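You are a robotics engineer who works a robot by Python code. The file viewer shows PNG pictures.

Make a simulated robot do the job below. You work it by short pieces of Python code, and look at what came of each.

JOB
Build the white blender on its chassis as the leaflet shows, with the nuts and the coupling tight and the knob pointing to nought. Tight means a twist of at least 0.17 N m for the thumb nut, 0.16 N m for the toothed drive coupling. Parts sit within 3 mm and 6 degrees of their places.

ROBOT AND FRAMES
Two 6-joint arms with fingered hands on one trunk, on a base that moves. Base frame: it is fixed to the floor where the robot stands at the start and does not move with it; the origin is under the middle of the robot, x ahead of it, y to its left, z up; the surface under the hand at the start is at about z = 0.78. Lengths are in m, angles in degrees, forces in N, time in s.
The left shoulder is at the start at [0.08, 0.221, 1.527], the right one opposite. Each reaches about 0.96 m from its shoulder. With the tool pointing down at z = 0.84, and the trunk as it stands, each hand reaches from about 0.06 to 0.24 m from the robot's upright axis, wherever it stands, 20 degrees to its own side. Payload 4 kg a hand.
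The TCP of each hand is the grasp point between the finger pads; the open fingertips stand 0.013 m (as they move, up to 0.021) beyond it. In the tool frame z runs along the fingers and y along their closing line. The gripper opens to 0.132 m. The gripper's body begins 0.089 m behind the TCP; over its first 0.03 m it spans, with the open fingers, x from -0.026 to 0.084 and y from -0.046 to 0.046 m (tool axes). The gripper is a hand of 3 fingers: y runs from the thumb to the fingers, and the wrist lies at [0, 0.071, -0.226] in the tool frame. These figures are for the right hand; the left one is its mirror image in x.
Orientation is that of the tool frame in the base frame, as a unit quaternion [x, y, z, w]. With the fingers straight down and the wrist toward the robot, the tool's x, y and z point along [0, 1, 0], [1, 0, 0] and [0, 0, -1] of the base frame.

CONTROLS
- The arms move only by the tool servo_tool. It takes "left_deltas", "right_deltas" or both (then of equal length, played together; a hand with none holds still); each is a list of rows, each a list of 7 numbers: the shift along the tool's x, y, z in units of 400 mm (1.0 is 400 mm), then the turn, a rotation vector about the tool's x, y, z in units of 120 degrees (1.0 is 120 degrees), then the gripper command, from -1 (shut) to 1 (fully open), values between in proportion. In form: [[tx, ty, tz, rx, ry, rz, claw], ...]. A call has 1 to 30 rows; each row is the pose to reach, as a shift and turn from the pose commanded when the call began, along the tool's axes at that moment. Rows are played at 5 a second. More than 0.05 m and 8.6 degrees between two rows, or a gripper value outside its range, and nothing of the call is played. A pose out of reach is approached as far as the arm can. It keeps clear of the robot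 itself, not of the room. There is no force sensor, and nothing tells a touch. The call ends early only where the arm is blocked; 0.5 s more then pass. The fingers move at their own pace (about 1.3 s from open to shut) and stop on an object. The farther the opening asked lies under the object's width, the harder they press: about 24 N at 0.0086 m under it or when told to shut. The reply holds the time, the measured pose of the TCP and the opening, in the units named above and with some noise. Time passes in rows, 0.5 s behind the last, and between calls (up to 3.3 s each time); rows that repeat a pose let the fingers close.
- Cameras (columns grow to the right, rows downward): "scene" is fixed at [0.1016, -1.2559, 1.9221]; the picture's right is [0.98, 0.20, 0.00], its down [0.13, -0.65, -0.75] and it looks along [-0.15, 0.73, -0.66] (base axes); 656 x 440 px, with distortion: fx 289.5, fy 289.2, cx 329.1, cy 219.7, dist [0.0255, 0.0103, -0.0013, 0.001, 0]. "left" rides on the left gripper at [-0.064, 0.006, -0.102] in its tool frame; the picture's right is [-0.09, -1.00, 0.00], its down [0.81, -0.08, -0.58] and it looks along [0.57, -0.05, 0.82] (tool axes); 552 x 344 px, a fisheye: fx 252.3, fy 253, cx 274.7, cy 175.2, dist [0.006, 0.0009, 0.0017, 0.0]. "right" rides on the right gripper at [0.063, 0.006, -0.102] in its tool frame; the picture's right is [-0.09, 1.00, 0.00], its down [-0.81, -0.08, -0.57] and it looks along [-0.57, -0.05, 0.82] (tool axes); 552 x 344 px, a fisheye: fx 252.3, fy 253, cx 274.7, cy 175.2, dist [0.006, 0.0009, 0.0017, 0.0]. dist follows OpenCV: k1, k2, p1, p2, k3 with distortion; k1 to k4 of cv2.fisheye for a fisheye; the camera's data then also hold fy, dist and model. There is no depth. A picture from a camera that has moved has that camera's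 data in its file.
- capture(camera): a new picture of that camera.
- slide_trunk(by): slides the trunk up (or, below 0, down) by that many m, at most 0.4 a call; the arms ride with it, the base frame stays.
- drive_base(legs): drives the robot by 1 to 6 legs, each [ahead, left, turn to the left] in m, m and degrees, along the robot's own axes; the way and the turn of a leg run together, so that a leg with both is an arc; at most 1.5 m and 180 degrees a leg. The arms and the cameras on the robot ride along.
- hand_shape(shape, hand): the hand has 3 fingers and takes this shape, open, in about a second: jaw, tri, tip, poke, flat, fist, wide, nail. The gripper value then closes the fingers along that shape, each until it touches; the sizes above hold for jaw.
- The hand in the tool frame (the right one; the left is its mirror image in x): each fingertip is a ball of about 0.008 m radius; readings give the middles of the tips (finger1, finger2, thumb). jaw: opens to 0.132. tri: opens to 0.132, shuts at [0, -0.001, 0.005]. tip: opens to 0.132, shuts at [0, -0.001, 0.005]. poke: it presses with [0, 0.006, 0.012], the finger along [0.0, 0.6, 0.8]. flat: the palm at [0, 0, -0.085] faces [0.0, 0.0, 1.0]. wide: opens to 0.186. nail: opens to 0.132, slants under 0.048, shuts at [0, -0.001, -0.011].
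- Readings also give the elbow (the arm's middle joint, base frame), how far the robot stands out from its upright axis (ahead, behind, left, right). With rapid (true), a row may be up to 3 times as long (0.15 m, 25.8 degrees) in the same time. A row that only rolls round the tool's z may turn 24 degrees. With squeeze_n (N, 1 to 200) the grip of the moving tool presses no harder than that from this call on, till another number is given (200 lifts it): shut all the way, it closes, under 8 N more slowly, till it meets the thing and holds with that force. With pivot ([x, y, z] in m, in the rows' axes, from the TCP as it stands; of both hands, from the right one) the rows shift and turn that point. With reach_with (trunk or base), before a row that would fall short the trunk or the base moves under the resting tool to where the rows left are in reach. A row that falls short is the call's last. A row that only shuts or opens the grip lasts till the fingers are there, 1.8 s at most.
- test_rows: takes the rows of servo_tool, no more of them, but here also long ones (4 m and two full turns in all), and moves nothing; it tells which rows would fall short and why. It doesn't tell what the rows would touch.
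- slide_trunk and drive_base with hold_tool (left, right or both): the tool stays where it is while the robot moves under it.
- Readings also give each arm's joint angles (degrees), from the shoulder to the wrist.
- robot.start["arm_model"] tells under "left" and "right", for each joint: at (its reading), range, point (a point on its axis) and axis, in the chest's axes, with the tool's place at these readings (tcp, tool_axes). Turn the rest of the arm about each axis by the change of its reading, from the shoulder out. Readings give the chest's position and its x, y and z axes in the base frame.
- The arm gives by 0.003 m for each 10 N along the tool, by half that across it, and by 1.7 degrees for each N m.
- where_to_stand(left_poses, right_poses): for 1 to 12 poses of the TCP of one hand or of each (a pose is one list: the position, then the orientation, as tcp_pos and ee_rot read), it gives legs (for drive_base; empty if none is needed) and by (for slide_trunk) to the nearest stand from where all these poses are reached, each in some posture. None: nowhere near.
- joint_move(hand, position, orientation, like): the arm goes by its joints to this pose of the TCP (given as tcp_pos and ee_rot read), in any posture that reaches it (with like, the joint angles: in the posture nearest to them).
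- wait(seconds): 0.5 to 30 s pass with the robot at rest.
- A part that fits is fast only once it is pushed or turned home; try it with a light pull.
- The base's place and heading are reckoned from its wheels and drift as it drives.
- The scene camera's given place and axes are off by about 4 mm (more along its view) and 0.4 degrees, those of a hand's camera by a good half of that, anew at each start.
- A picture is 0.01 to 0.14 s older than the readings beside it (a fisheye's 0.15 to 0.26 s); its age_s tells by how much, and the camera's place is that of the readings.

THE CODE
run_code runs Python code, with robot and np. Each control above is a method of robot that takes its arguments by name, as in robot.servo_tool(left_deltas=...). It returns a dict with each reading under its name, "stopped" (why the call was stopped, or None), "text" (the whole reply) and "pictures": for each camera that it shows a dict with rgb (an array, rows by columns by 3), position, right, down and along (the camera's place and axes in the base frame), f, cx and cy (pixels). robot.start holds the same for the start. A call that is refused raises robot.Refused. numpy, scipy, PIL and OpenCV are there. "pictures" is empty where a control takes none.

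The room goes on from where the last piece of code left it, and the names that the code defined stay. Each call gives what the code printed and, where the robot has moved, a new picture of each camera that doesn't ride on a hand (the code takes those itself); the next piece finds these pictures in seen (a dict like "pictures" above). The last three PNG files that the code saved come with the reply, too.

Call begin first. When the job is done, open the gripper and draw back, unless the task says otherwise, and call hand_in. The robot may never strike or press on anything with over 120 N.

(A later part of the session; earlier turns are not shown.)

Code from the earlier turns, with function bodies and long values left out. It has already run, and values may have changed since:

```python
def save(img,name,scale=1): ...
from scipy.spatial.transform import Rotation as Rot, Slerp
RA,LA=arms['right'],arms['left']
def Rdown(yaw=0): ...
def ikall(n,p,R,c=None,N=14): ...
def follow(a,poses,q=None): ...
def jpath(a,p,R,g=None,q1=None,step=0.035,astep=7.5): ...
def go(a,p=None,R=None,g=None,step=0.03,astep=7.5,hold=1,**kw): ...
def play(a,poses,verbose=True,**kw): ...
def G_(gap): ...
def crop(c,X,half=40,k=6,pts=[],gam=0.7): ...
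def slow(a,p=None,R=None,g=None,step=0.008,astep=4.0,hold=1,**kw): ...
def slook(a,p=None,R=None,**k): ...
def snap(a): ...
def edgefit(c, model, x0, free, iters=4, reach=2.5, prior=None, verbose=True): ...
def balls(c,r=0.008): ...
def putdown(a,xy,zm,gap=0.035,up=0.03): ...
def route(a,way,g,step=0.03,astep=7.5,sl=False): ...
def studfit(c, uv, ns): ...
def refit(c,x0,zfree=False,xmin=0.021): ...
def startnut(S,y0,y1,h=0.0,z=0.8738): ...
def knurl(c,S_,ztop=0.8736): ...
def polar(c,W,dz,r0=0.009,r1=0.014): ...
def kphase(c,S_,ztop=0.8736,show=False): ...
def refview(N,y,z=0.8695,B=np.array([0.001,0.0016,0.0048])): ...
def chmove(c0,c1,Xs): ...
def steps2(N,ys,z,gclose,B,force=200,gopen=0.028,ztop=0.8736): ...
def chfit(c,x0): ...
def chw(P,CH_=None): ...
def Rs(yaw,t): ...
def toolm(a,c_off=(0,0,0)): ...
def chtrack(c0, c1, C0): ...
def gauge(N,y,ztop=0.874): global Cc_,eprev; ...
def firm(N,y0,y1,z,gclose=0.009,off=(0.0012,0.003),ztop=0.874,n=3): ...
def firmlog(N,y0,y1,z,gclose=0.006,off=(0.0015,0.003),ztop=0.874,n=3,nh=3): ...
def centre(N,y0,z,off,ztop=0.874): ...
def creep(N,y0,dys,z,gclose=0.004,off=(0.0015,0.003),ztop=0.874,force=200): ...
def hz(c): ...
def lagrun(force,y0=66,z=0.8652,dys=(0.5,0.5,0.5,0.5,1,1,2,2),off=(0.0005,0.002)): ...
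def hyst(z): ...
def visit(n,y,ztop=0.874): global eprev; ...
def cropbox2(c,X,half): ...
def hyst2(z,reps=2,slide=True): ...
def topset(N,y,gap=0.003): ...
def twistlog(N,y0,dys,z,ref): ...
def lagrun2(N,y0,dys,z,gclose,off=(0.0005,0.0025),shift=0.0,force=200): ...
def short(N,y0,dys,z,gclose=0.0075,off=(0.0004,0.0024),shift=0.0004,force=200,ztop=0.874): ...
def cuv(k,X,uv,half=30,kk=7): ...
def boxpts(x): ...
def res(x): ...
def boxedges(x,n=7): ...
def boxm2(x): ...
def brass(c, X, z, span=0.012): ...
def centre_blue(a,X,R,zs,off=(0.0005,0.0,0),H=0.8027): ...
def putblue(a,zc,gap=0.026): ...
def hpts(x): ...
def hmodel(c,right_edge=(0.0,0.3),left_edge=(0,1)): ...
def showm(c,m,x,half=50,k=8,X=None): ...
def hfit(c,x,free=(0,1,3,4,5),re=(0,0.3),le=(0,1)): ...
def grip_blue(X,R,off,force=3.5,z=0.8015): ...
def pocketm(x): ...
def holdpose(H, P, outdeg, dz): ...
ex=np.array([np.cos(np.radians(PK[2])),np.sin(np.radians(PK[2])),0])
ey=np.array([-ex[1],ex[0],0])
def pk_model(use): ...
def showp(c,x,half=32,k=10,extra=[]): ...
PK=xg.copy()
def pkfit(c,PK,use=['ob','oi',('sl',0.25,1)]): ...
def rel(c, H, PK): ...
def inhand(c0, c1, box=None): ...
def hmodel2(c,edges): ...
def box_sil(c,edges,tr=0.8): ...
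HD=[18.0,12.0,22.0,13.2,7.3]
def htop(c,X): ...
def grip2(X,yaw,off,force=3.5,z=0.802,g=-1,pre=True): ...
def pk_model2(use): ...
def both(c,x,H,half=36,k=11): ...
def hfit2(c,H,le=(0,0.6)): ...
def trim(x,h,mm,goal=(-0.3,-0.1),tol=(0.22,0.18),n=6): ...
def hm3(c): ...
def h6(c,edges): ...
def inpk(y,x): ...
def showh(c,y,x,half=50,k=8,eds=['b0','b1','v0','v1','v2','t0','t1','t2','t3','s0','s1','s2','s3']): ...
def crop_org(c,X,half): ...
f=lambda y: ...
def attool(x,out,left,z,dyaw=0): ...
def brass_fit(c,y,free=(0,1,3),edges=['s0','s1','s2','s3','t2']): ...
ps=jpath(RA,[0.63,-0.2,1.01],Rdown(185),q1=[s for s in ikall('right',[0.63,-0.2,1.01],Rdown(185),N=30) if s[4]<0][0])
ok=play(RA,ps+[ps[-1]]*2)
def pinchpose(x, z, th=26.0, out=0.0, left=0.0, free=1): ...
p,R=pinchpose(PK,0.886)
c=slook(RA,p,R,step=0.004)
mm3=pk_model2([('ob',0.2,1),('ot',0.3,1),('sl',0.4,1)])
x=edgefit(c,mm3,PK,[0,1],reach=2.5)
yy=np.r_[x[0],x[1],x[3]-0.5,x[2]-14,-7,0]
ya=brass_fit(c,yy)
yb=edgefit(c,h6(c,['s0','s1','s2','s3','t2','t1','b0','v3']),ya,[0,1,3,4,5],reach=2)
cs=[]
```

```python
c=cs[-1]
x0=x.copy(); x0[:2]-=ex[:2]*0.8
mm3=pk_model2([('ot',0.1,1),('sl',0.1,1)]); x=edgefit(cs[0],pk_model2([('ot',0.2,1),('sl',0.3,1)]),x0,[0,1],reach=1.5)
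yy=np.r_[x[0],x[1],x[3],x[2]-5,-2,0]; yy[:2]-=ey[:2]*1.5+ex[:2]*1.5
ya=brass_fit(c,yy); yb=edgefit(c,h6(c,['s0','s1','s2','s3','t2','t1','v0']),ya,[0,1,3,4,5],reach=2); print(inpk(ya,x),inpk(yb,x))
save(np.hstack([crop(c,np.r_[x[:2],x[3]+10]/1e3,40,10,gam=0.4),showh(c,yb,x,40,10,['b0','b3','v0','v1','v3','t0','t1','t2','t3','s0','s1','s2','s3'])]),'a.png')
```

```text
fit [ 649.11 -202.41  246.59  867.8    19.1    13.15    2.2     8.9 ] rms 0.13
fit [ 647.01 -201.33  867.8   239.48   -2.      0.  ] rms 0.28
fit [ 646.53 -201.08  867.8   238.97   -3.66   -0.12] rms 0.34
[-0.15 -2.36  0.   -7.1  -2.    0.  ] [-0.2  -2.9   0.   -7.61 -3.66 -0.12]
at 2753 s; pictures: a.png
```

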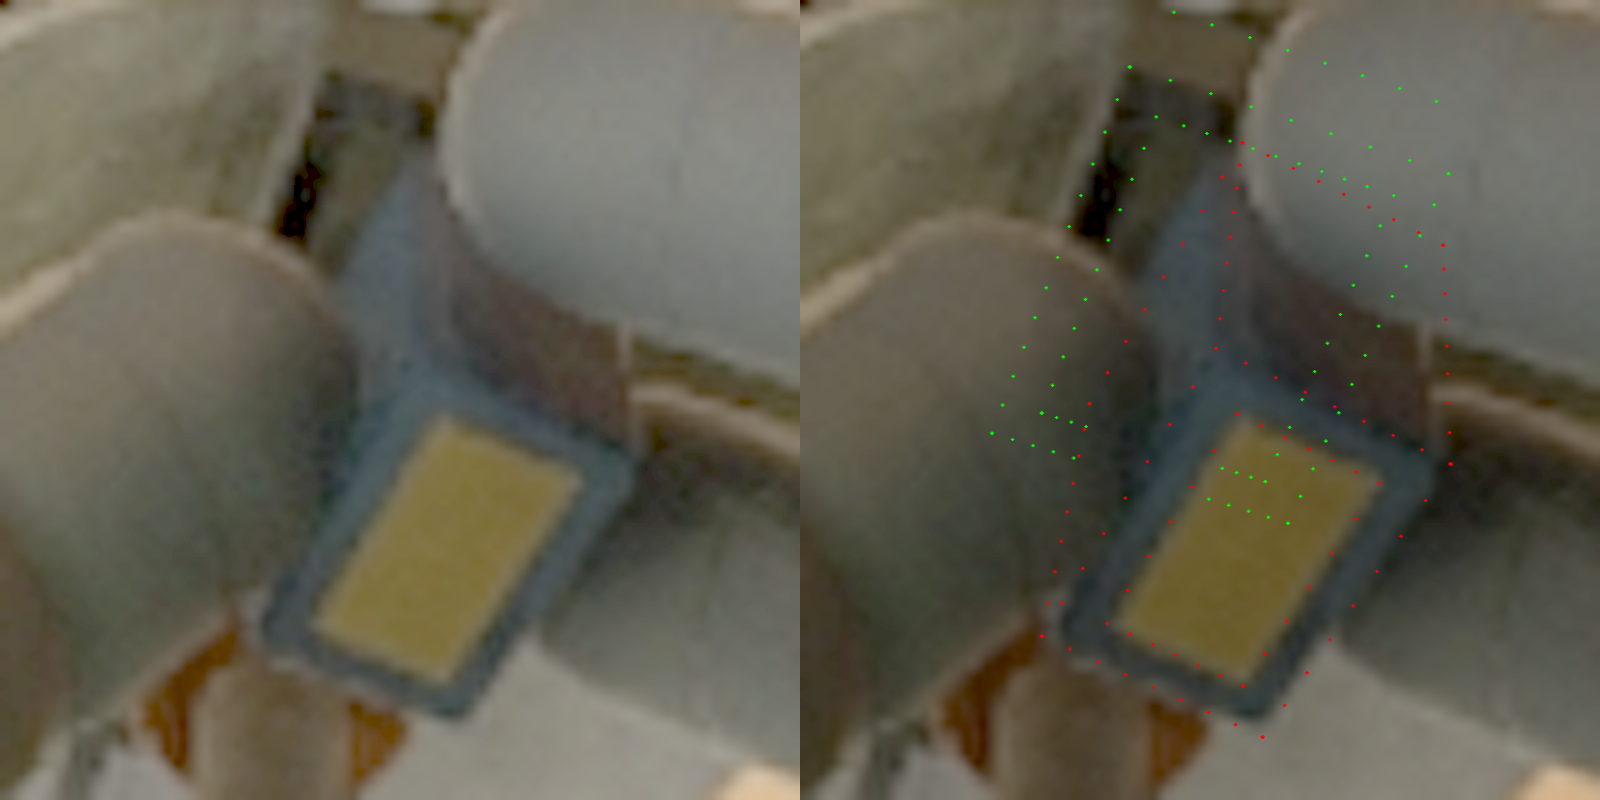

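```python
def moveh(y,x,dz,gain=(1,1,1,0.7),goal=(0,0),**k):
    # move the held holder (pose y) to the pocket's centre, upright, its foot dz mm over the rim
    Rh=Rot.from_euler('z',y[3],degrees=True)*Rot.from_euler('xy',np.array(y[4:6])*gain[3],degrees=True); Rg=Rot.from_euler('z',x[2],degrees=True); D=Rg*Rh.inv()
    tg=(np.r_[x[:2],y[2]+dz]+Rg.apply([*goal,0]))/1e3; p=tg+D.apply(RA.p-y[:3]/1e3)
    ok=slow(RA,p,D*RA.R,step=0.0012,astep=2.5,hold=3,verbose=False); return np.r_[tg*1e3,x[2],np.array(y[4:6])*(1-gain[3])]
ym=(ya+yb)/2
slow(RA,RA.p+[0,0,0.0012],step=0.001,hold=1,verbose=False); ym[2]+=1.2
yp=moveh(ym,x,0); c=snap(RA); print(RA.gap,RA.tips.tolist())
x=edgefit(c,pk_model2([('ot',0.65,1),('sl',0.55,1)]),x,[0,1],reach=2)
ya=brass_fit(c,yp); print(inpk(ya,x))
EDS=['b0','b3','v0','v1','v3','t0','t1','t2','t3','s0','s1','s2','s3']
save(np.hstack([crop(c,np.r_[x[:2],x[3]+10]/1e3,45,9,gam=0.4),showh(c,ya,x,45,9,EDS)]),'a.png')
```

```text
0.0059 [[0.0123, 0.0105, 0.0052], [-0.0124, 0.0121, 0.005], [0.0002, -0.0125, 0.0034]]
fit [ 648.87 -200.8   246.59  867.8    19.1    13.15    2.2     8.9 ] rms 0.09
fit [ 650.45 -203.69  869.    247.33   -0.85   -0.02] rms 0.25
[ 2.03  2.6   1.2   0.74 -0.85 -0.02]
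at 2757 s; pictures: scene, a.png
```

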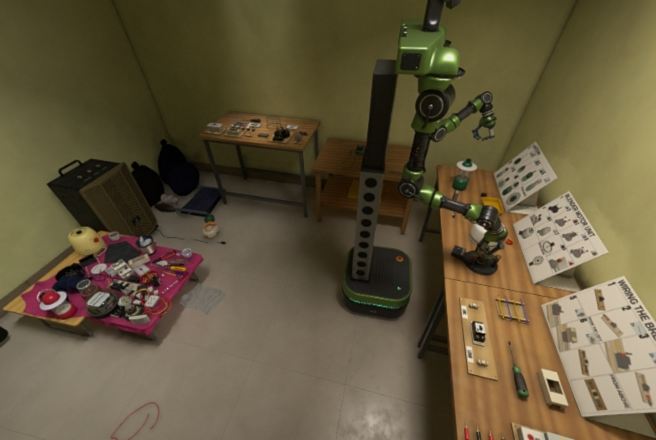

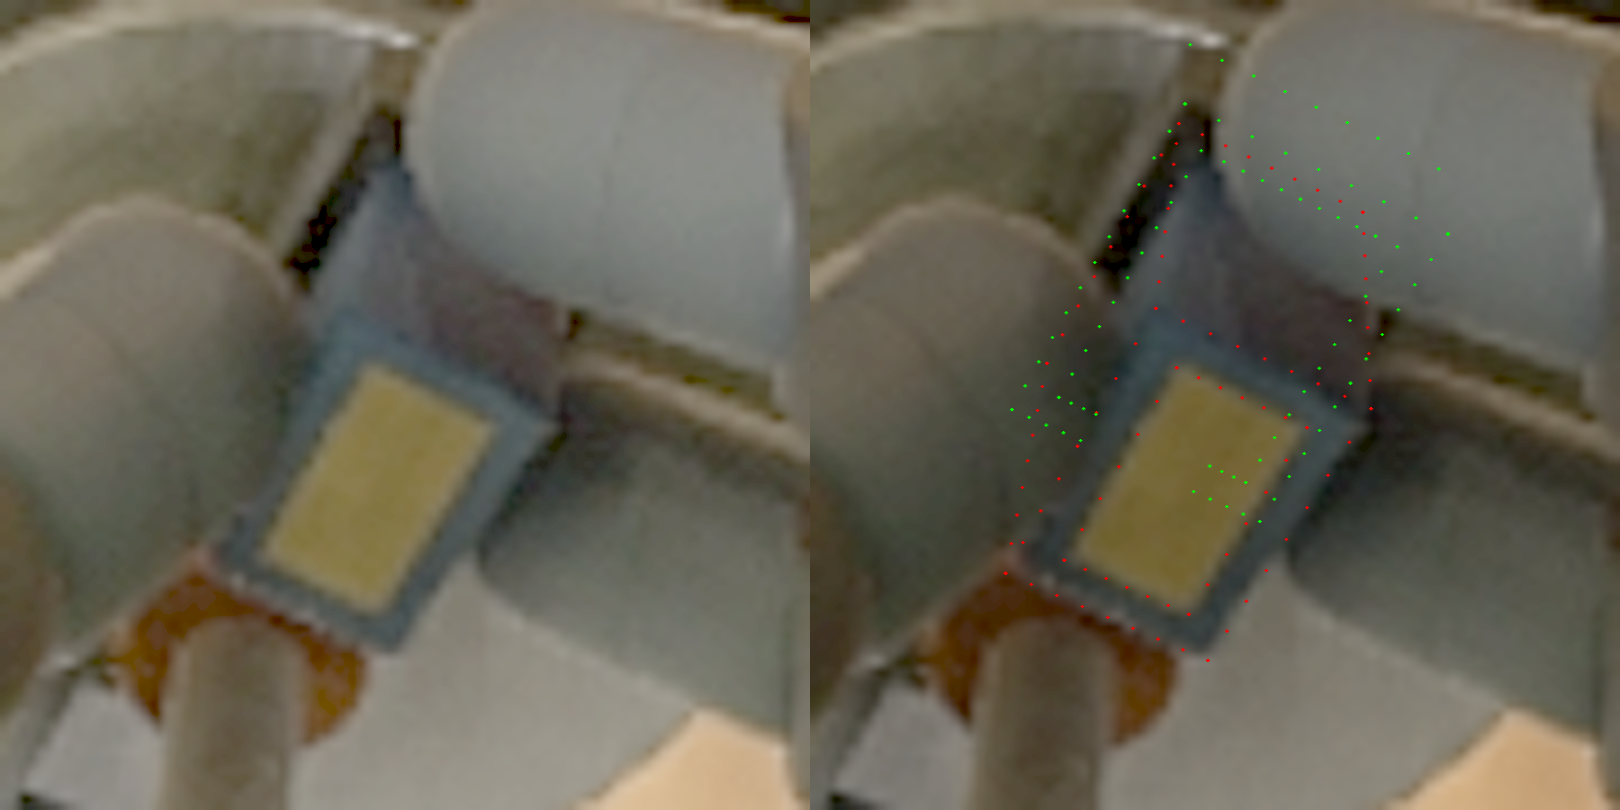

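```python
play(RA,[(RA.p,RA.R,G_(0.024))]*4,verbose=False); c=snap(RA)
c2=slook(RA,RA.p+[0,0,0.012],step=0.003)
save(np.hstack([crop(k,np.r_[x[:2],x[3]+5]/1e3,45,9,gam=0.5) for k in (c,c2)]),'a.png')
```

```text
right t=2760.3 pos=[ 0.6565 -0.2101  0.8996] err(mm)=[ 4.9 -1.7  0.2] roterr=[-0.4 -0.1  0.2] gap=0.0237 q=[18.0, -9.0, 0.0, 99.0, 21.7, -53.3, 144.3]
at 2760 s; pictures: scene, a.png
```

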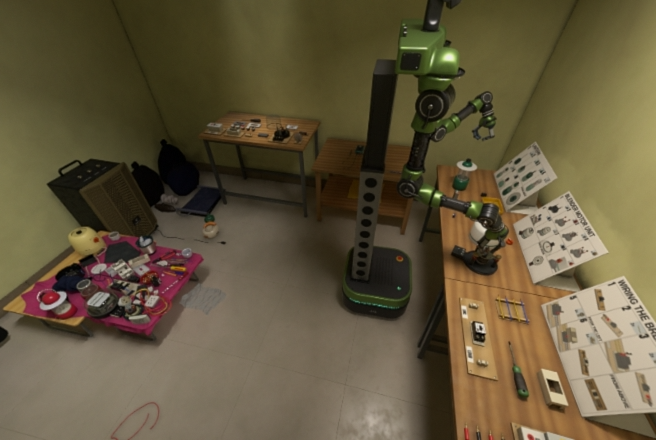

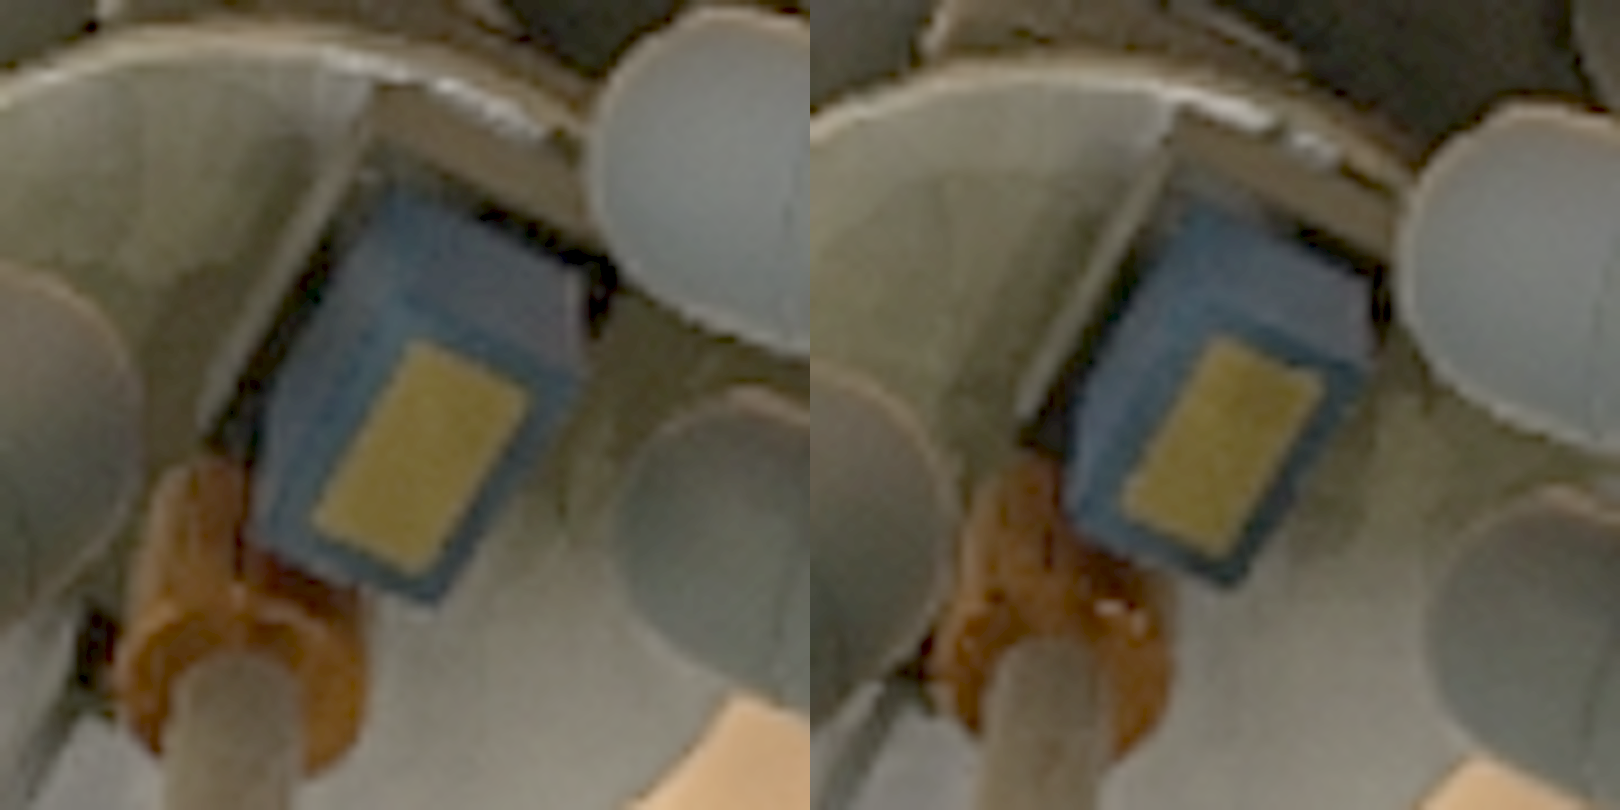

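```python
def depth(c,x,z0=-8,edges=['s0','s1','s2','s3']):
    m0=h6(c,edges); m=lambda v:m0(np.r_[x[:2]+Rot.from_euler('z',x[2],degrees=True).apply([0,v[1],0])[:2],x[3]+v[0],x[2]+v[2],0,0])
    v=edgefit(c,m,[z0,0,0],[0,1],reach=4,verbose=False); v=edgefit(c,m,v,[0,1,2],reach=2)
    return np.r_[x[:2]+Rot.from_euler('z',x[2],degrees=True).apply([0,v[1],0])[:2],x[3]+v[0],x[2]+v[2],0,0]
out=[]
for k in (c,c2):
    xx=edgefit(k,pk_model2([('ot',0.1,1),('sl',0.1,1),('ob',0.1,1)]),x,[0,1],reach=1.8); yd=depth(k,xx); out.append(showh(k,yd,xx,45,9,['v0','v1','v3','t0','t1','t2','t3','s0','s1','s2','s3']))
save(np.hstack(out),'a.png')
```

```text
fit [ 648.87 -201.74  246.59  867.8    19.1    13.15    2.2     8.9 ] rms 0.3
fit [-10.42  -0.46   0.51] rms 0.22
fit [ 649.75 -201.88  246.59  867.8    19.1    13.15    2.2     8.9 ] rms 0.19
fit [-10.87  -0.49   0.49] rms 0.28
at 2760 s; pictures: a.png
```

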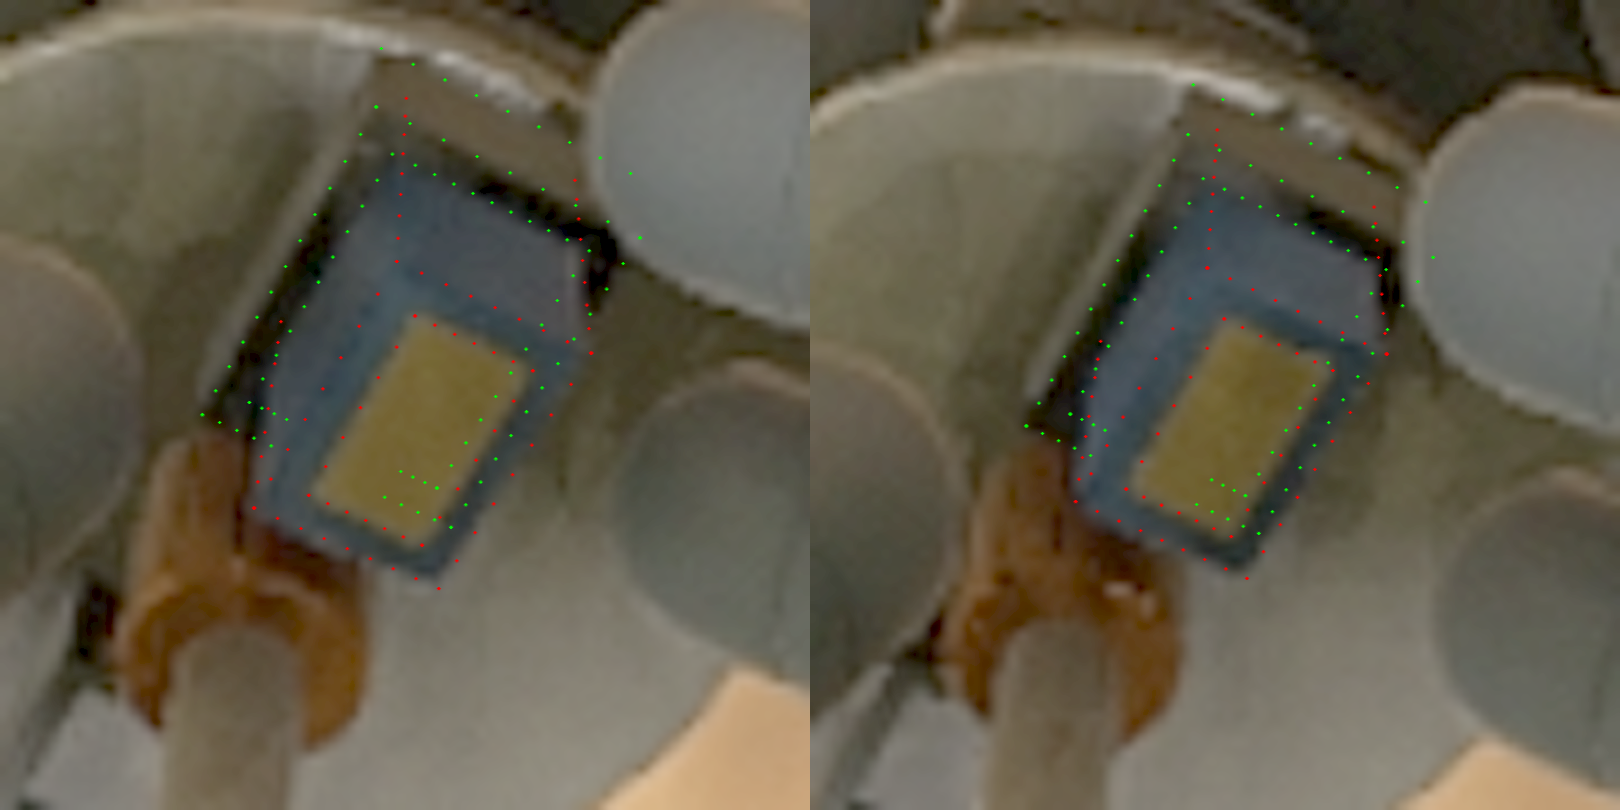

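```python
PKR=xx.copy()
slow(RA,RA.p+[0,0,0.04],step=0.008,hold=0,verbose=False); go(RA,[0.63,-0.2,1.01],Rdown(190),verbose=False)
ps=jpath(RA,[0.63,-0.18,1.01],Rdown(131),q1=[s for s in ikall('right',[0.63,-0.18,1.01],Rdown(131),N=30) if s[4]<0][0]); f=follow(RA,ps); print(f)
if f[0]=='ok' and play(RA,ps+[ps[-1]]):
    PKL=PKR.copy(); PKL[:2]=PKR[:2]-ex[:2]*43.7; PKL[2]=PKR[2]-180
    p,R=pinchpose(PKL,0.94,free=2); c=slook(RA,p,R,step=0.012); save(np.hstack([crop(c,PKL[[0,1,3]]/1e3,50,8,gam=0.55),showp(c,PKL,50,8)]),'a.png')
```

```text
jpath 43 q1 [   1.   -9.  118.  -29.  -81. -134.] min [ 0.63   -0.2884  1.0098] max [ 0.7627 -0.1408  1.1003]
('ok', np.float64(25.7), array([   1.,   -9.,  118.,  -29.,  -81., -134.]))
right t=2772.9 pos=[ 0.6338 -0.1823  1.0107] err(mm)=[ 3.8 -2.3  0.7] roterr=[-0.5 -0.1 -0.1] gap=0.0237 q=[1.3, -9.0, 0.0, 117.8, -29.3, -80.7, -134.6]
right t=2775.3 pos=[ 0.6774 -0.1604  0.9398] err(mm)=[ 5.7 -2.6 -0.2] roterr=[-0.5 -0.1  0.3] gap=0.0237 q=[-2.3, -3.8, 0.0, 100.8, -32.4, -72.3, -125.2]
at 2775 s; pictures: scene, a.png
```

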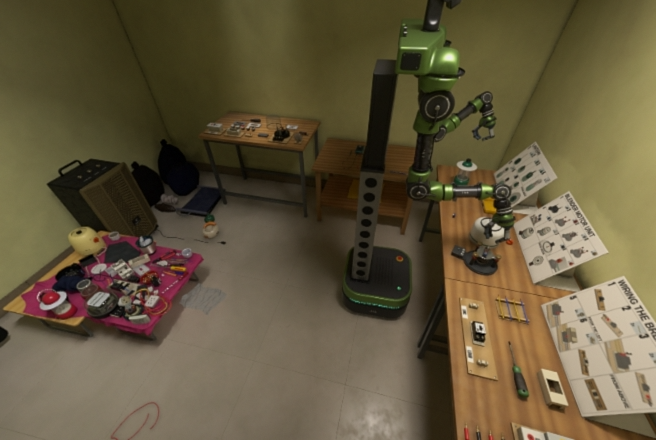

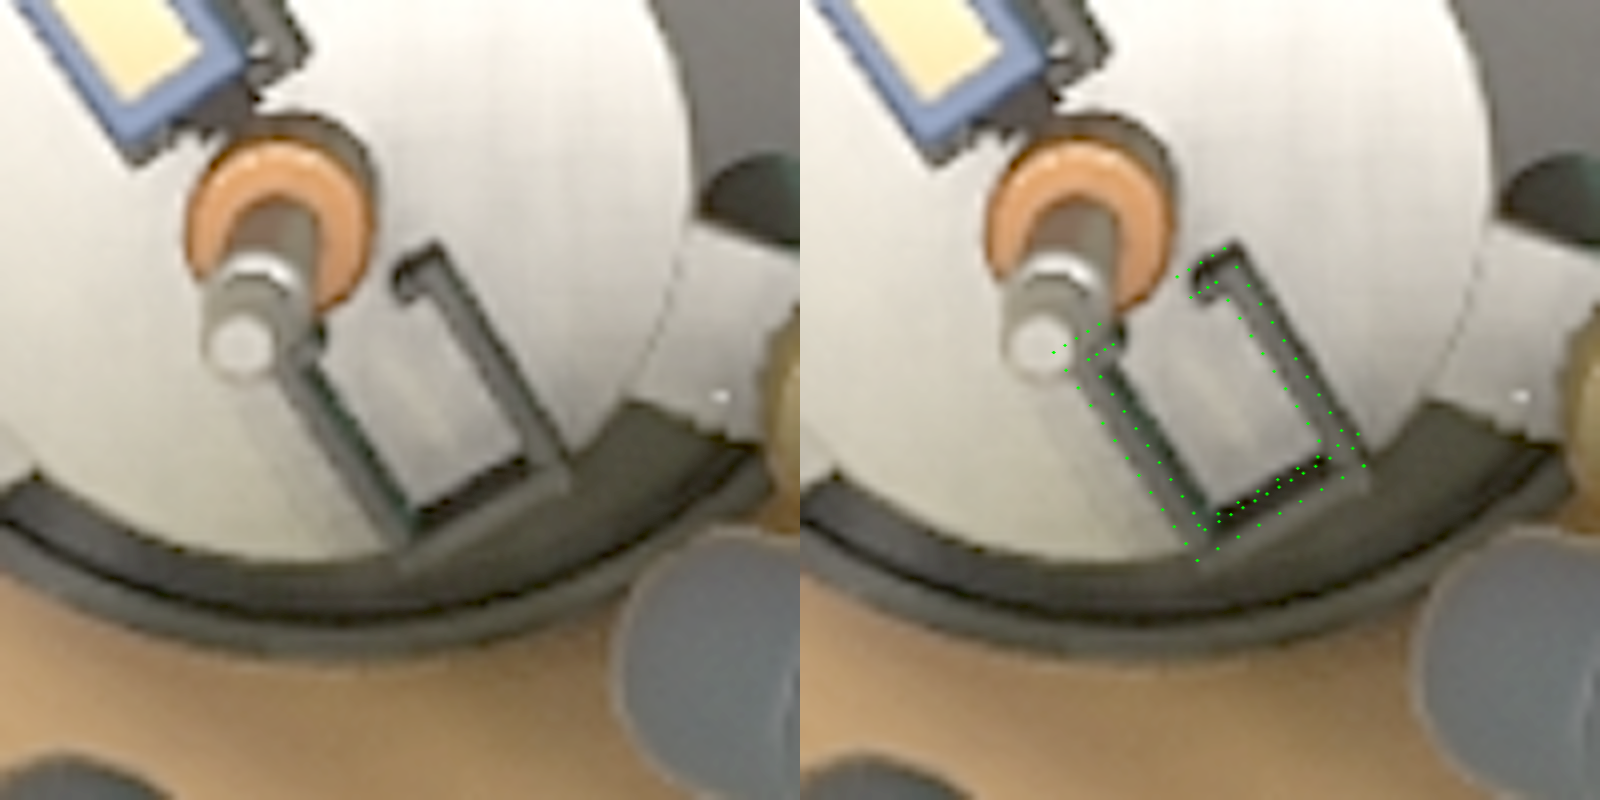

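```python
def pkm(use):
    def m(x):
        R_=Rot.from_euler('z',x[2],degrees=True); Wd=lambda P:(R_.apply(np.asarray(P,float))+[x[0],x[1],x[3]])/1e3; out=[]
        L,W,w,h=x[4]/2,x[5]/2,x[6],x[7]
        E=dict(ot=([L+w,-W-w,0],[L+w,W+w,0],9),oi=([L,-W+1,0],[L,W-1,0],9),oib=([L,-W+2,-h],[L,W-2,-h],9),
               sl=([-L-w,W+w,0],[L+w,W+w,0],13),sr=([-L-w,-W-w,0],[L+w,-W-w,0],13),slb=([-L-w,W+w,-h],[L+w,W+w,-h],13),srb=([-L-w,-W-w,-h],[L+w,-W-w,-h],13),
               tl=([-L,W,0],[L,W,0],11),tr=([-L,-W,0],[L,-W,0],11),bl=([-L,W,-h],[L,W,-h],11),br=([-L,-W,-h],[L,-W,-h],11),
               ilb=([-L-w,W+w,-h],[-L-w,4,-h],5),irb=([-L-w,-W-w,-h],[-L-w,-4,-h],5),il=([-L-w,W+w,0],[-L-w,4,0],5),ir=([-L-w,-W-w,0],[-L-w,-4,0],5))
        for u in use:
            n,lo,hi=(u,0,1) if isinstance(u,str) else u
            a,b,k=E[n]; t=np.linspace(0,1,k); out.append((Wd(np.array(a)+(np.array(b)-np.array(a))*t[:,None]),(t>0)&(t<1)&(t>=lo)&(t<=hi)))
        return out
    return m
x0=PKL.copy(); x0[:2]+=-ex[:2]*1.0-ey[:2]*0.2
mL=pkm([('oib',0,0.8),('sr',0.2,0.9),('slb',0,0.9),('tl',0.1,0.8),('br',0.2,0.9),'ilb','oi'])
x=edgefit(c,mL,x0,[0,1],reach=1.8); x=edgefit(c,mL,x,[0,1,2],reach=1.5); cL0=c; xL0=x.copy(); PKL[:2]=x[:2]
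p,R=pinchpose(PKL,0.889,free=2); c=slook(RA,p,R,step=0.005); cL1=c
x=edgefit(c,mL,PKL,[0,1],reach=2.5); x=edgefit(c,mL,x,[0,1],reach=1.5); xL1=x.copy()
save(np.hstack([showp(cL0,xL0,40,10),showp(cL1,xL1,40,10)]),'a.png'); save(cL1['rgb'],'b.png',2)
```

```text
fit [ 667.8  -160.25   66.59  867.8    19.1    13.15    2.2     8.9 ] rms 0.13
fit [ 667.79 -160.26   66.16  867.8    19.1    13.15    2.2     8.9 ] rms 0.11
right t=2778.4 pos=[ 0.6778 -0.1595  0.8886] err(mm)=[ 5.6 -3.3 -0.4] roterr=[-0.5 -0.1  0.3] gap=0.0237 q=[-2.5, -3.1, 0.0, 91.6, -34.2, -65.4, -120.0]
fit [ 666.36 -160.74   66.59  867.8    19.1    13.15    2.2     8.9 ] rms 0.27
fit [ 666.36 -160.74   66.59  867.8    19.1    13.15    2.2     8.9 ] rms 0.2
at 2778 s; pictures: scene, a.png, b.png
```

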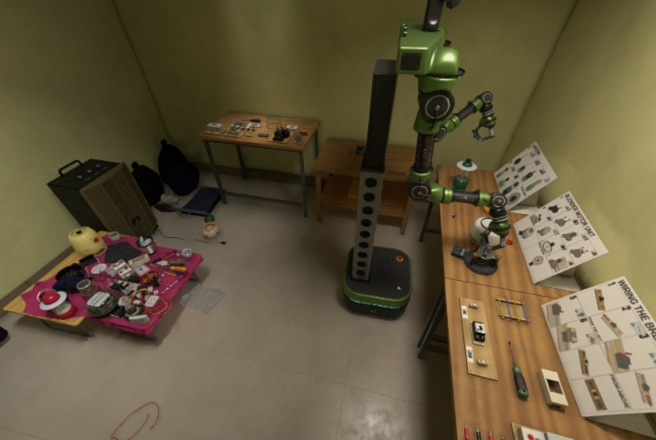

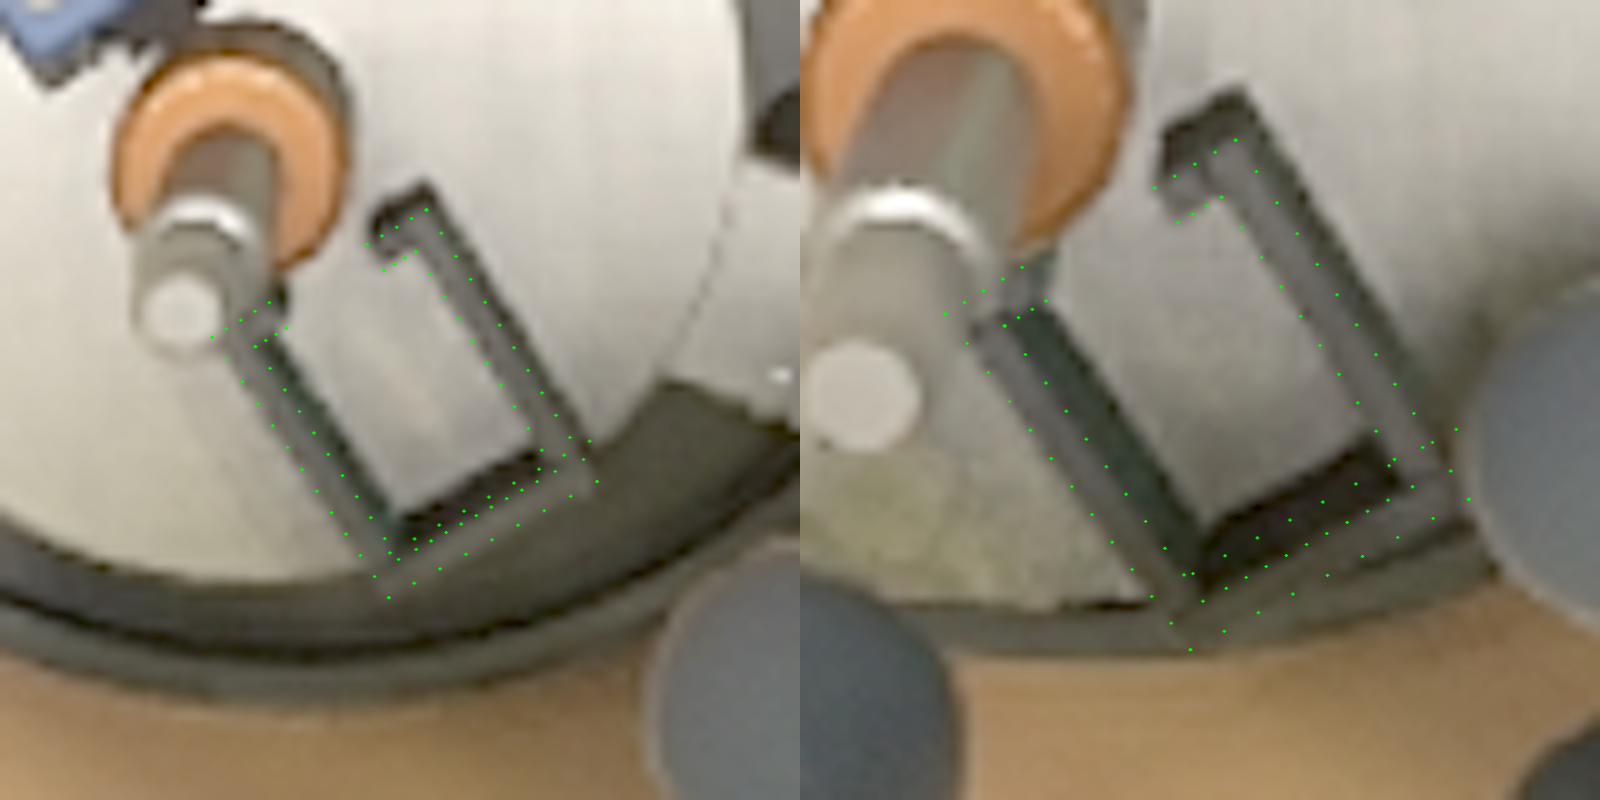

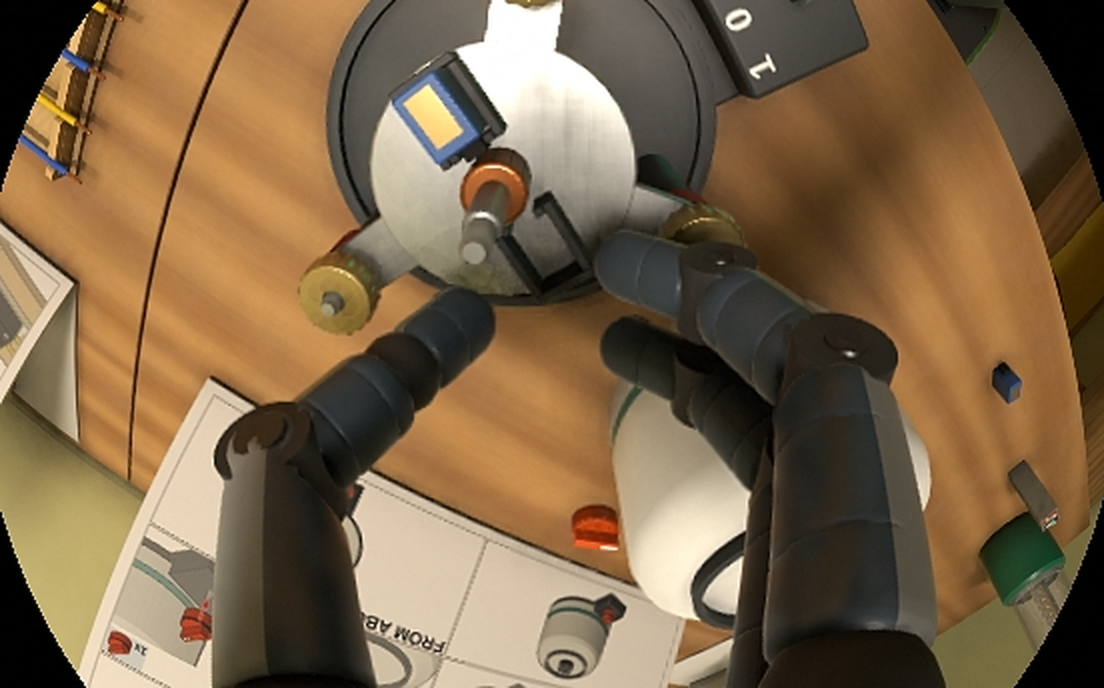

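```python
PKL[:2]=xL1[:2]
slow(RA,np.r_[RA.p[:2],0.945],step=0.008,hold=0,verbose=False)
XB=np.array([0.570,0.161,0.8037]); RB=Rdown(130); tB=XB-RB.apply([0.006,0,0])
way=[([0.60,-0.06,0.95],Rdown(130)),([0.58,0.10,0.93],RB),([tB[0],tB[1],0.84],RB)]
ps=route(RA,way,RA.g,step=0.025); f=follow(RA,ps); print(f)
if f[0]=='ok':
    play(RA,ps+[ps[-1]]*3); c=snap(RA); print(htop(c,XB)); save(crop(c,XB,50,8),'a.png')
```

```text
('ok', np.float64(17.0), array([-53.,  10.,  68., -39., -89., -72.]))
right t=2784.7 pos=[0.5794 0.1629 0.8394] err(mm)=[ 4.8 -2.  -0.6] roterr=[-0.3 -0.1  0.2] gap=0.0237 q=[-52.2, 9.7, 0.0, 68.0, -39.2, -88.4, -72.8]
(array([0.5711, 0.1618, 0.8037]), np.float64(66.06223943501563), array([ 4.7, -0.1]), np.float64(-26.1))
at 2785 s; pictures: scene, a.png
```

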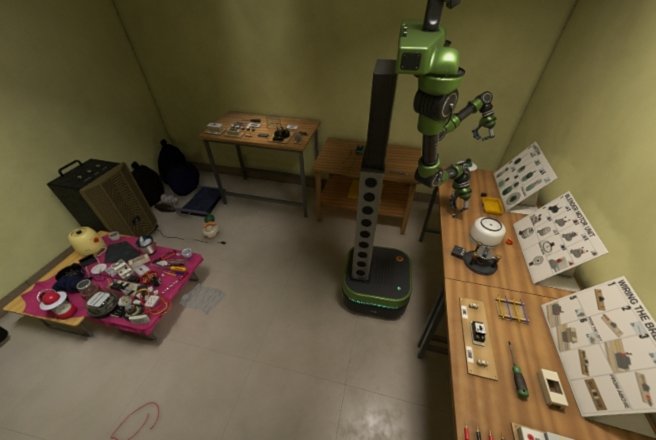

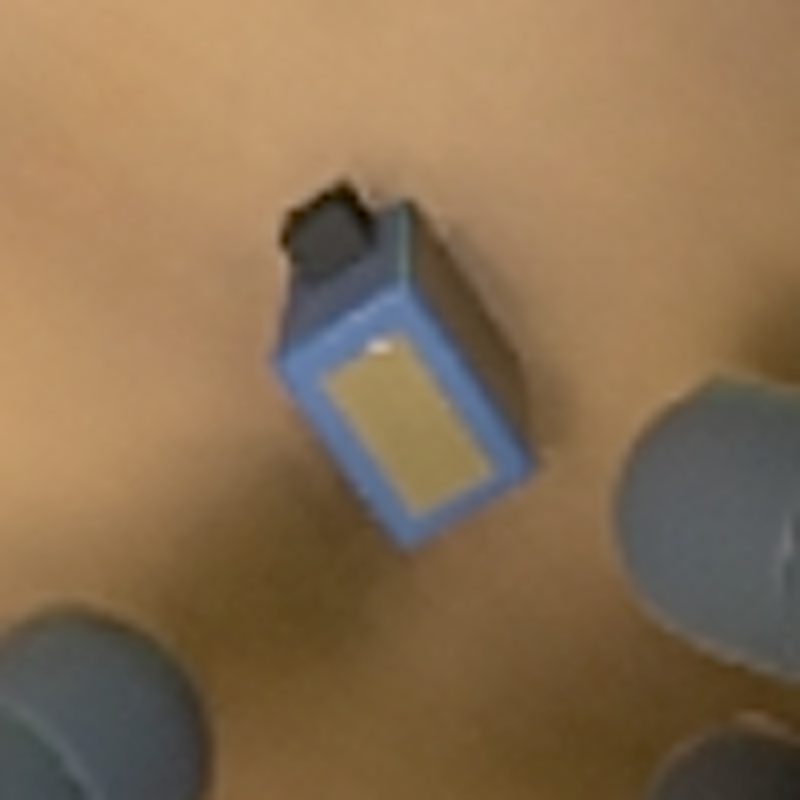

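```python
c,c1,X,ax=grip2(np.array([0.5711,0.1618,0.8037]),128.5,(6.0,-0.3),z=0.800)
slow(RA,RA.p+[0,0,0.006],step=0.002,hold=2,verbose=False); c2=snap(RA)
slow(RA,RA.p+[0,0,0.03],step=0.005,hold=3); c3=snap(RA); print(RA.tips,RA.gap)
save(np.hstack([crop(k,k['cp']+k['cR'].apply([0.006,0,0.005]),40,5) for k in (c,c1,c2,c3)]),'a.png')
```

```text
before [ 6.3 -0.2] -27.6
after [6.7 3.1] -29.0 0.0 [[0.0124, 0.0138, 0.0063], [-0.0114, 0.0056, 0.005], [0.0, -0.0088, 0.004]]
right t=2797.1 pos=[0.5823 0.1643 0.8339] err(mm)=[ 6.  -3.  -2.1] roterr=[-0.2 -0.3  0.1] gap=0.0006 q=[-52.2, 10.7, 0.0, 65.8, -39.2, -88.2, -70.8]
[[ 0.0132  0.0129  0.006 ]
 [-0.0114  0.0056  0.005 ]
 [ 0.     -0.0088  0.004 ]] 0.0006
at 2797 s; pictures: scene, a.png
```

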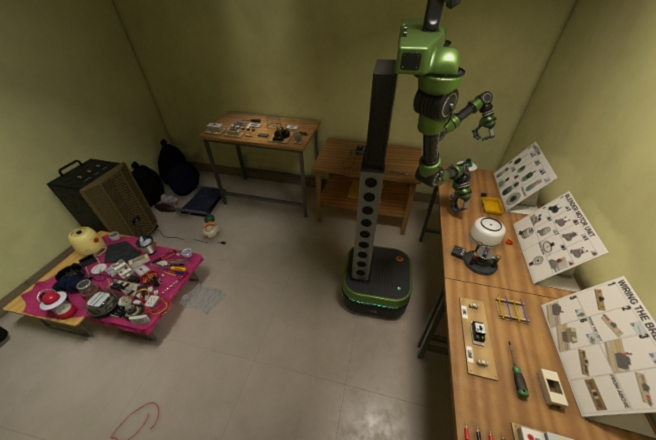

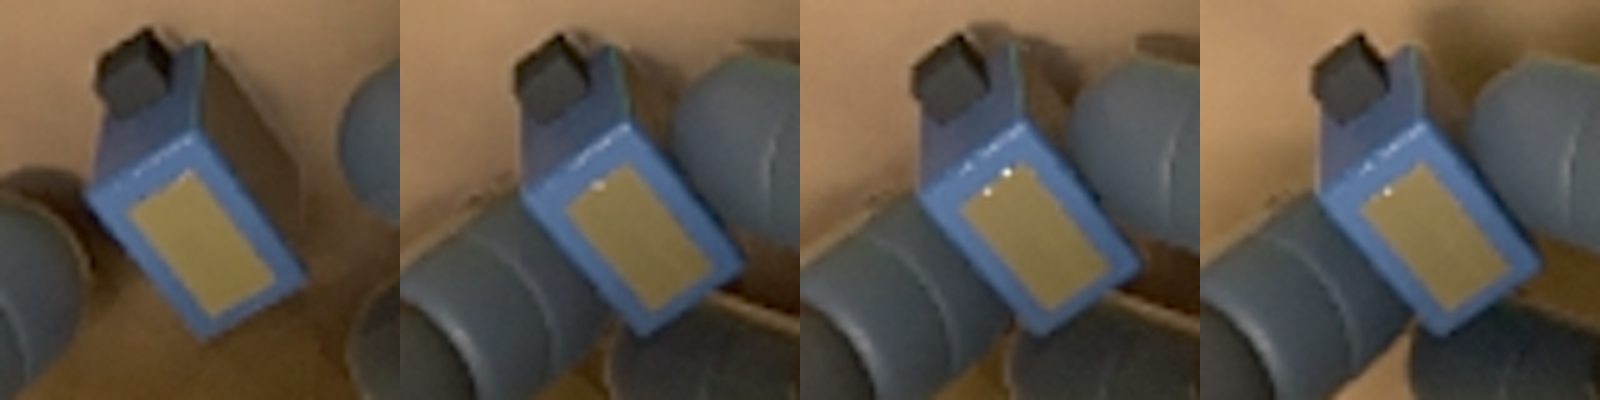

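```python
def hb(c,tool=True,skip=()):
    def m(v):
        # v: bottom centre in tool (mm), rx,ry,rz ; L,W,H,bl,bw, stub length,width,z0,z1
        L,W,H,bl,bw,sl_,sw,z0,z1=v[6:15]; T=hpts(v); Wd=lambda P:c['cR'].apply(T(P))+c['cp']; out=[]
        def seg(name,a,b,n=7,lo=0.0,hi=1.0):
            if name in skip: return
            t=np.linspace(0,1,n); out.append((Wd(np.array(a)+(np.array(b)-np.array(a))*t[:,None]),(t>0)&(t<1)&(t>=lo)&(t<=hi)))
        B=np.array([[-bl/2,-bw/2,-H-0.2],[-bl/2,bw/2,-H-0.2],[bl/2,bw/2,-H-0.2],[bl/2,-bw/2,-H-0.2]])
        for i in range(4): seg('s',B[i],B[(i+1)%4])
        seg('tl',[-L/2,-W/2,-H+.3],[L/2,-W/2,-H+.3],9); seg('tf',[-L/2,-W/2,-H+.3],[-L/2,W/2,-H+.3])
        seg('vl',[L/2,-W/2,0],[L/2,-W/2,-H],11,0.45,0.9); seg('vr',[L/2,W/2,0],[L/2,W/2,-H],11,0,0.8); seg('b',[L/2,W/2,0],[L/2,sw/2,0],4)
        e=L/2+sl_
        seg('k',[e,-sw/2,-z0],[e,sw/2,-z0]); seg('k',[e,-sw/2,-z0],[e,-sw/2,-z1],5); seg('k',[e,-sw/2,-z1],[L/2,-sw/2,-z1],5); seg('k',[L/2,-sw/2,-z1],[L/2,sw/2,-z1]); seg('k',[L/2,sw/2,-z1],[L/2,sw/2,-z0],5); seg('k',[L/2,sw/2,-z0],[e,sw/2,-z0],5)
        return out
    return m
v=np.r_[6.3,-0.2,18.3,0,0,-27.6,HD,5,6,1,8]
m=hb(c); v=edgefit(c,m,v,[11,12,13,14],reach=4); v=edgefit(c,m,v,[0,1,5,6,7,8,9,10,11,12,13,14],reach=2); v=edgefit(c,m,v,[0,1,5,6,7,8,9,10,11,12,13,14],reach=1.5); vu=v.copy()
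w=v.copy(); w[:2]+=[0,2]; w[3]=3; w[5]=-29
m3=hb(c3); w=edgefit(c3,m3,w,[0,1,3,4,5],reach=3); w=edgefit(c3,m3,w,[0,1,3,4,5],reach=1.5); w2=edgefit(c3,m3,w,range(6),reach=1.5); HB=w
XX=lambda k:k['cp']+k['cR'].apply([0.006,0,0.005])
save(np.hstack([showm(c,m,vu,40,10,XX(c)),showm(c3,m3,w,40,10,XX(c3))]),'a.png')
```

```text
fit [  6.3   -0.2   18.3    0.     0.   -27.6   18.    12.    22.    13.2    7.3    5.23   5.82   2.66   8.63] rms 0.55
fit [  7.03  -0.22  18.3    0.     0.   -28.67  17.77  12.09  22.74  13.18   7.1    4.8    5.81   3.03  10.24] rms 0.24
fit [  7.03  -0.22  18.3    0.     0.   -28.69  17.76  12.12  22.72  13.17   7.09   4.8    5.8    3.02  10.25] rms 0.19
fit [  6.35   1.    18.3    5.27   0.1  -31.05  17.76  12.12  22.72  13.17   7.09   4.8    5.8    3.02  10.25] rms 0.28
fit [  6.34   1.    18.3    5.28   0.05 -31.09  17.76  12.12  22.72  13.17   7.09   4.8    5.8    3.02  10.25] rms 0.19
fit [  5.93   0.83  19.46   5.18   0.7  -30.74  17.76  12.12  22.72  13.17   7.09   4.8    5.8    3.02  10.25] rms 0.17
at 2797 s; pictures: a.png
```

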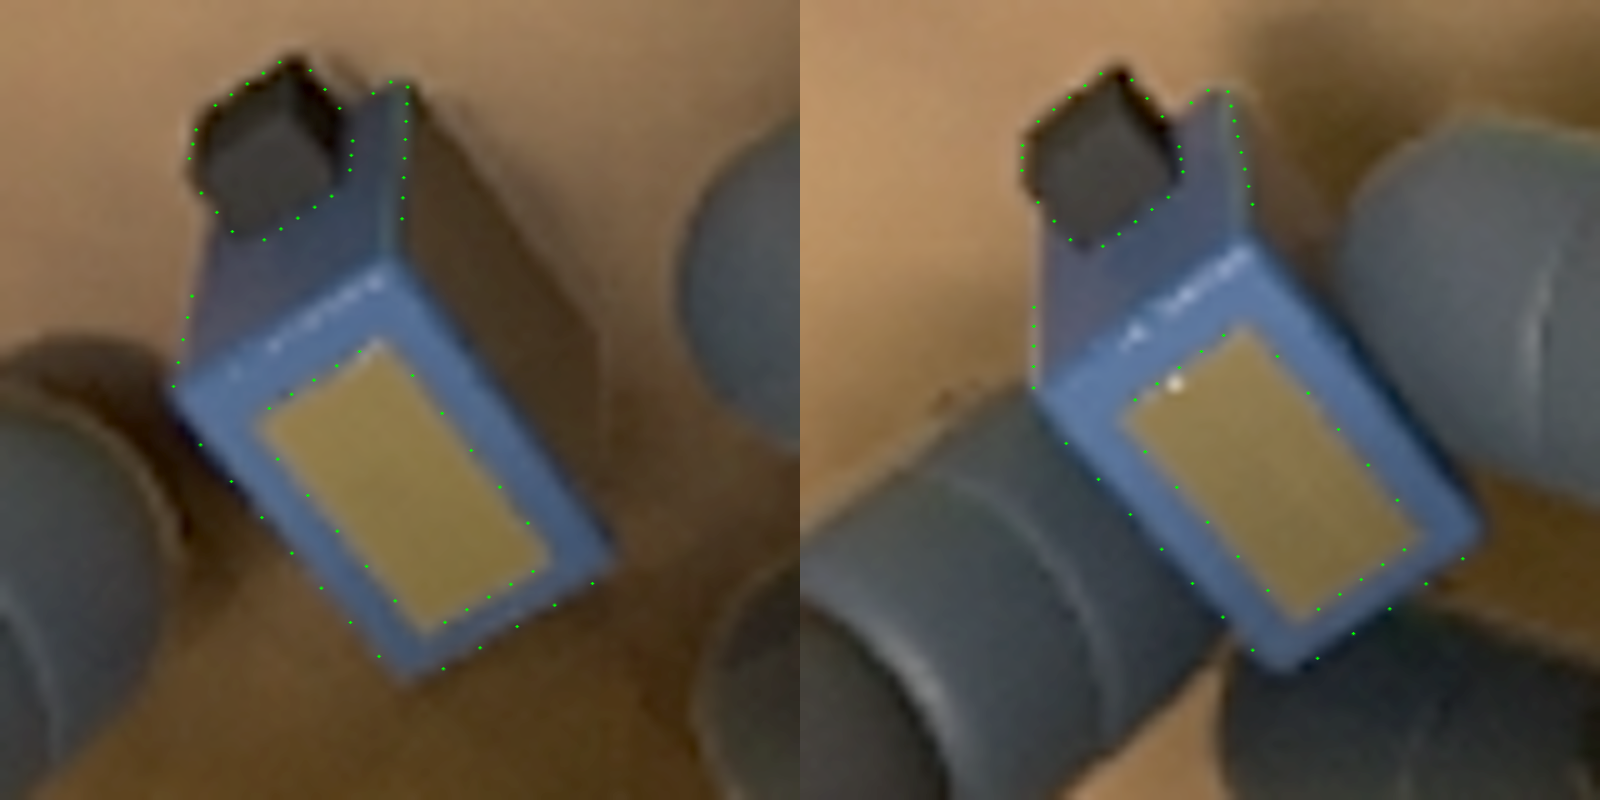

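```python
def bpose(H,x,dz,out=0,left=0):
    P=x[[0,1,3]]+Rot.from_euler('z',x[2],degrees=True).apply([out,left,0]); return holdpose(H,P/1e3,x[2]+180,dz)
p,R=bpose(HB,PKL,0.056,1.5); print(p,R.as_euler('xyz',degrees=True))
way=[([0.58,0.13,0.94],Rdown(128)),([0.59,-0.04,0.948],R),(p,R)]
ps=route(RA,way,-1,step=0.014,astep=4,sl=True); f=follow(RA,ps); print(f,len(ps))
if f[0]=='ok':
    play(RA,ps+[ps[-1]]*2); c=snap(RA); print(RA.tips,RA.gap)
    w=edgefit(c,hb(c),HB,[0,1,3,4,5],reach=2.5)
    x=edgefit(c,mL,PKL,[0,1],reach=3)
    save(np.hstack([showm(c,hb(c),w,40,10,XX(c)),showp(c,x,40,10)]),'a.png')
```

```text
[ 0.6742 -0.1572  0.9416] [ 175.4464   -2.6787 -144.4012]
('ok', np.float64(13.2), array([  -2.,   -0.,   98.,  -31.,  -80., -124.])) 38
right t=2805.7 pos=[ 0.6803 -0.1598  0.9404] err(mm)=[ 6.1 -2.6 -1.2] roterr=[-0.3 -0.   0.1] gap=0.0006 q=[-1.5, 0.3, 0.0, 97.4, -31.1, -79.6, -124.0]
[[ 0.0132  0.0129  0.006 ]
 [-0.0114  0.0056  0.005 ]
 [ 0.     -0.0088  0.004 ]] 0.0006
fit [  6.21   0.86  18.3    5.41  -0.13 -29.98  17.76  12.12  22.72  13.17   7.09   4.8    5.8    3.02  10.25] rms 0.29
fit [ 667.6  -161.83   66.59  867.8    19.1    13.15    2.2     8.9 ] rms 0.18
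at 2806 s; pictures: scene, a.png
```

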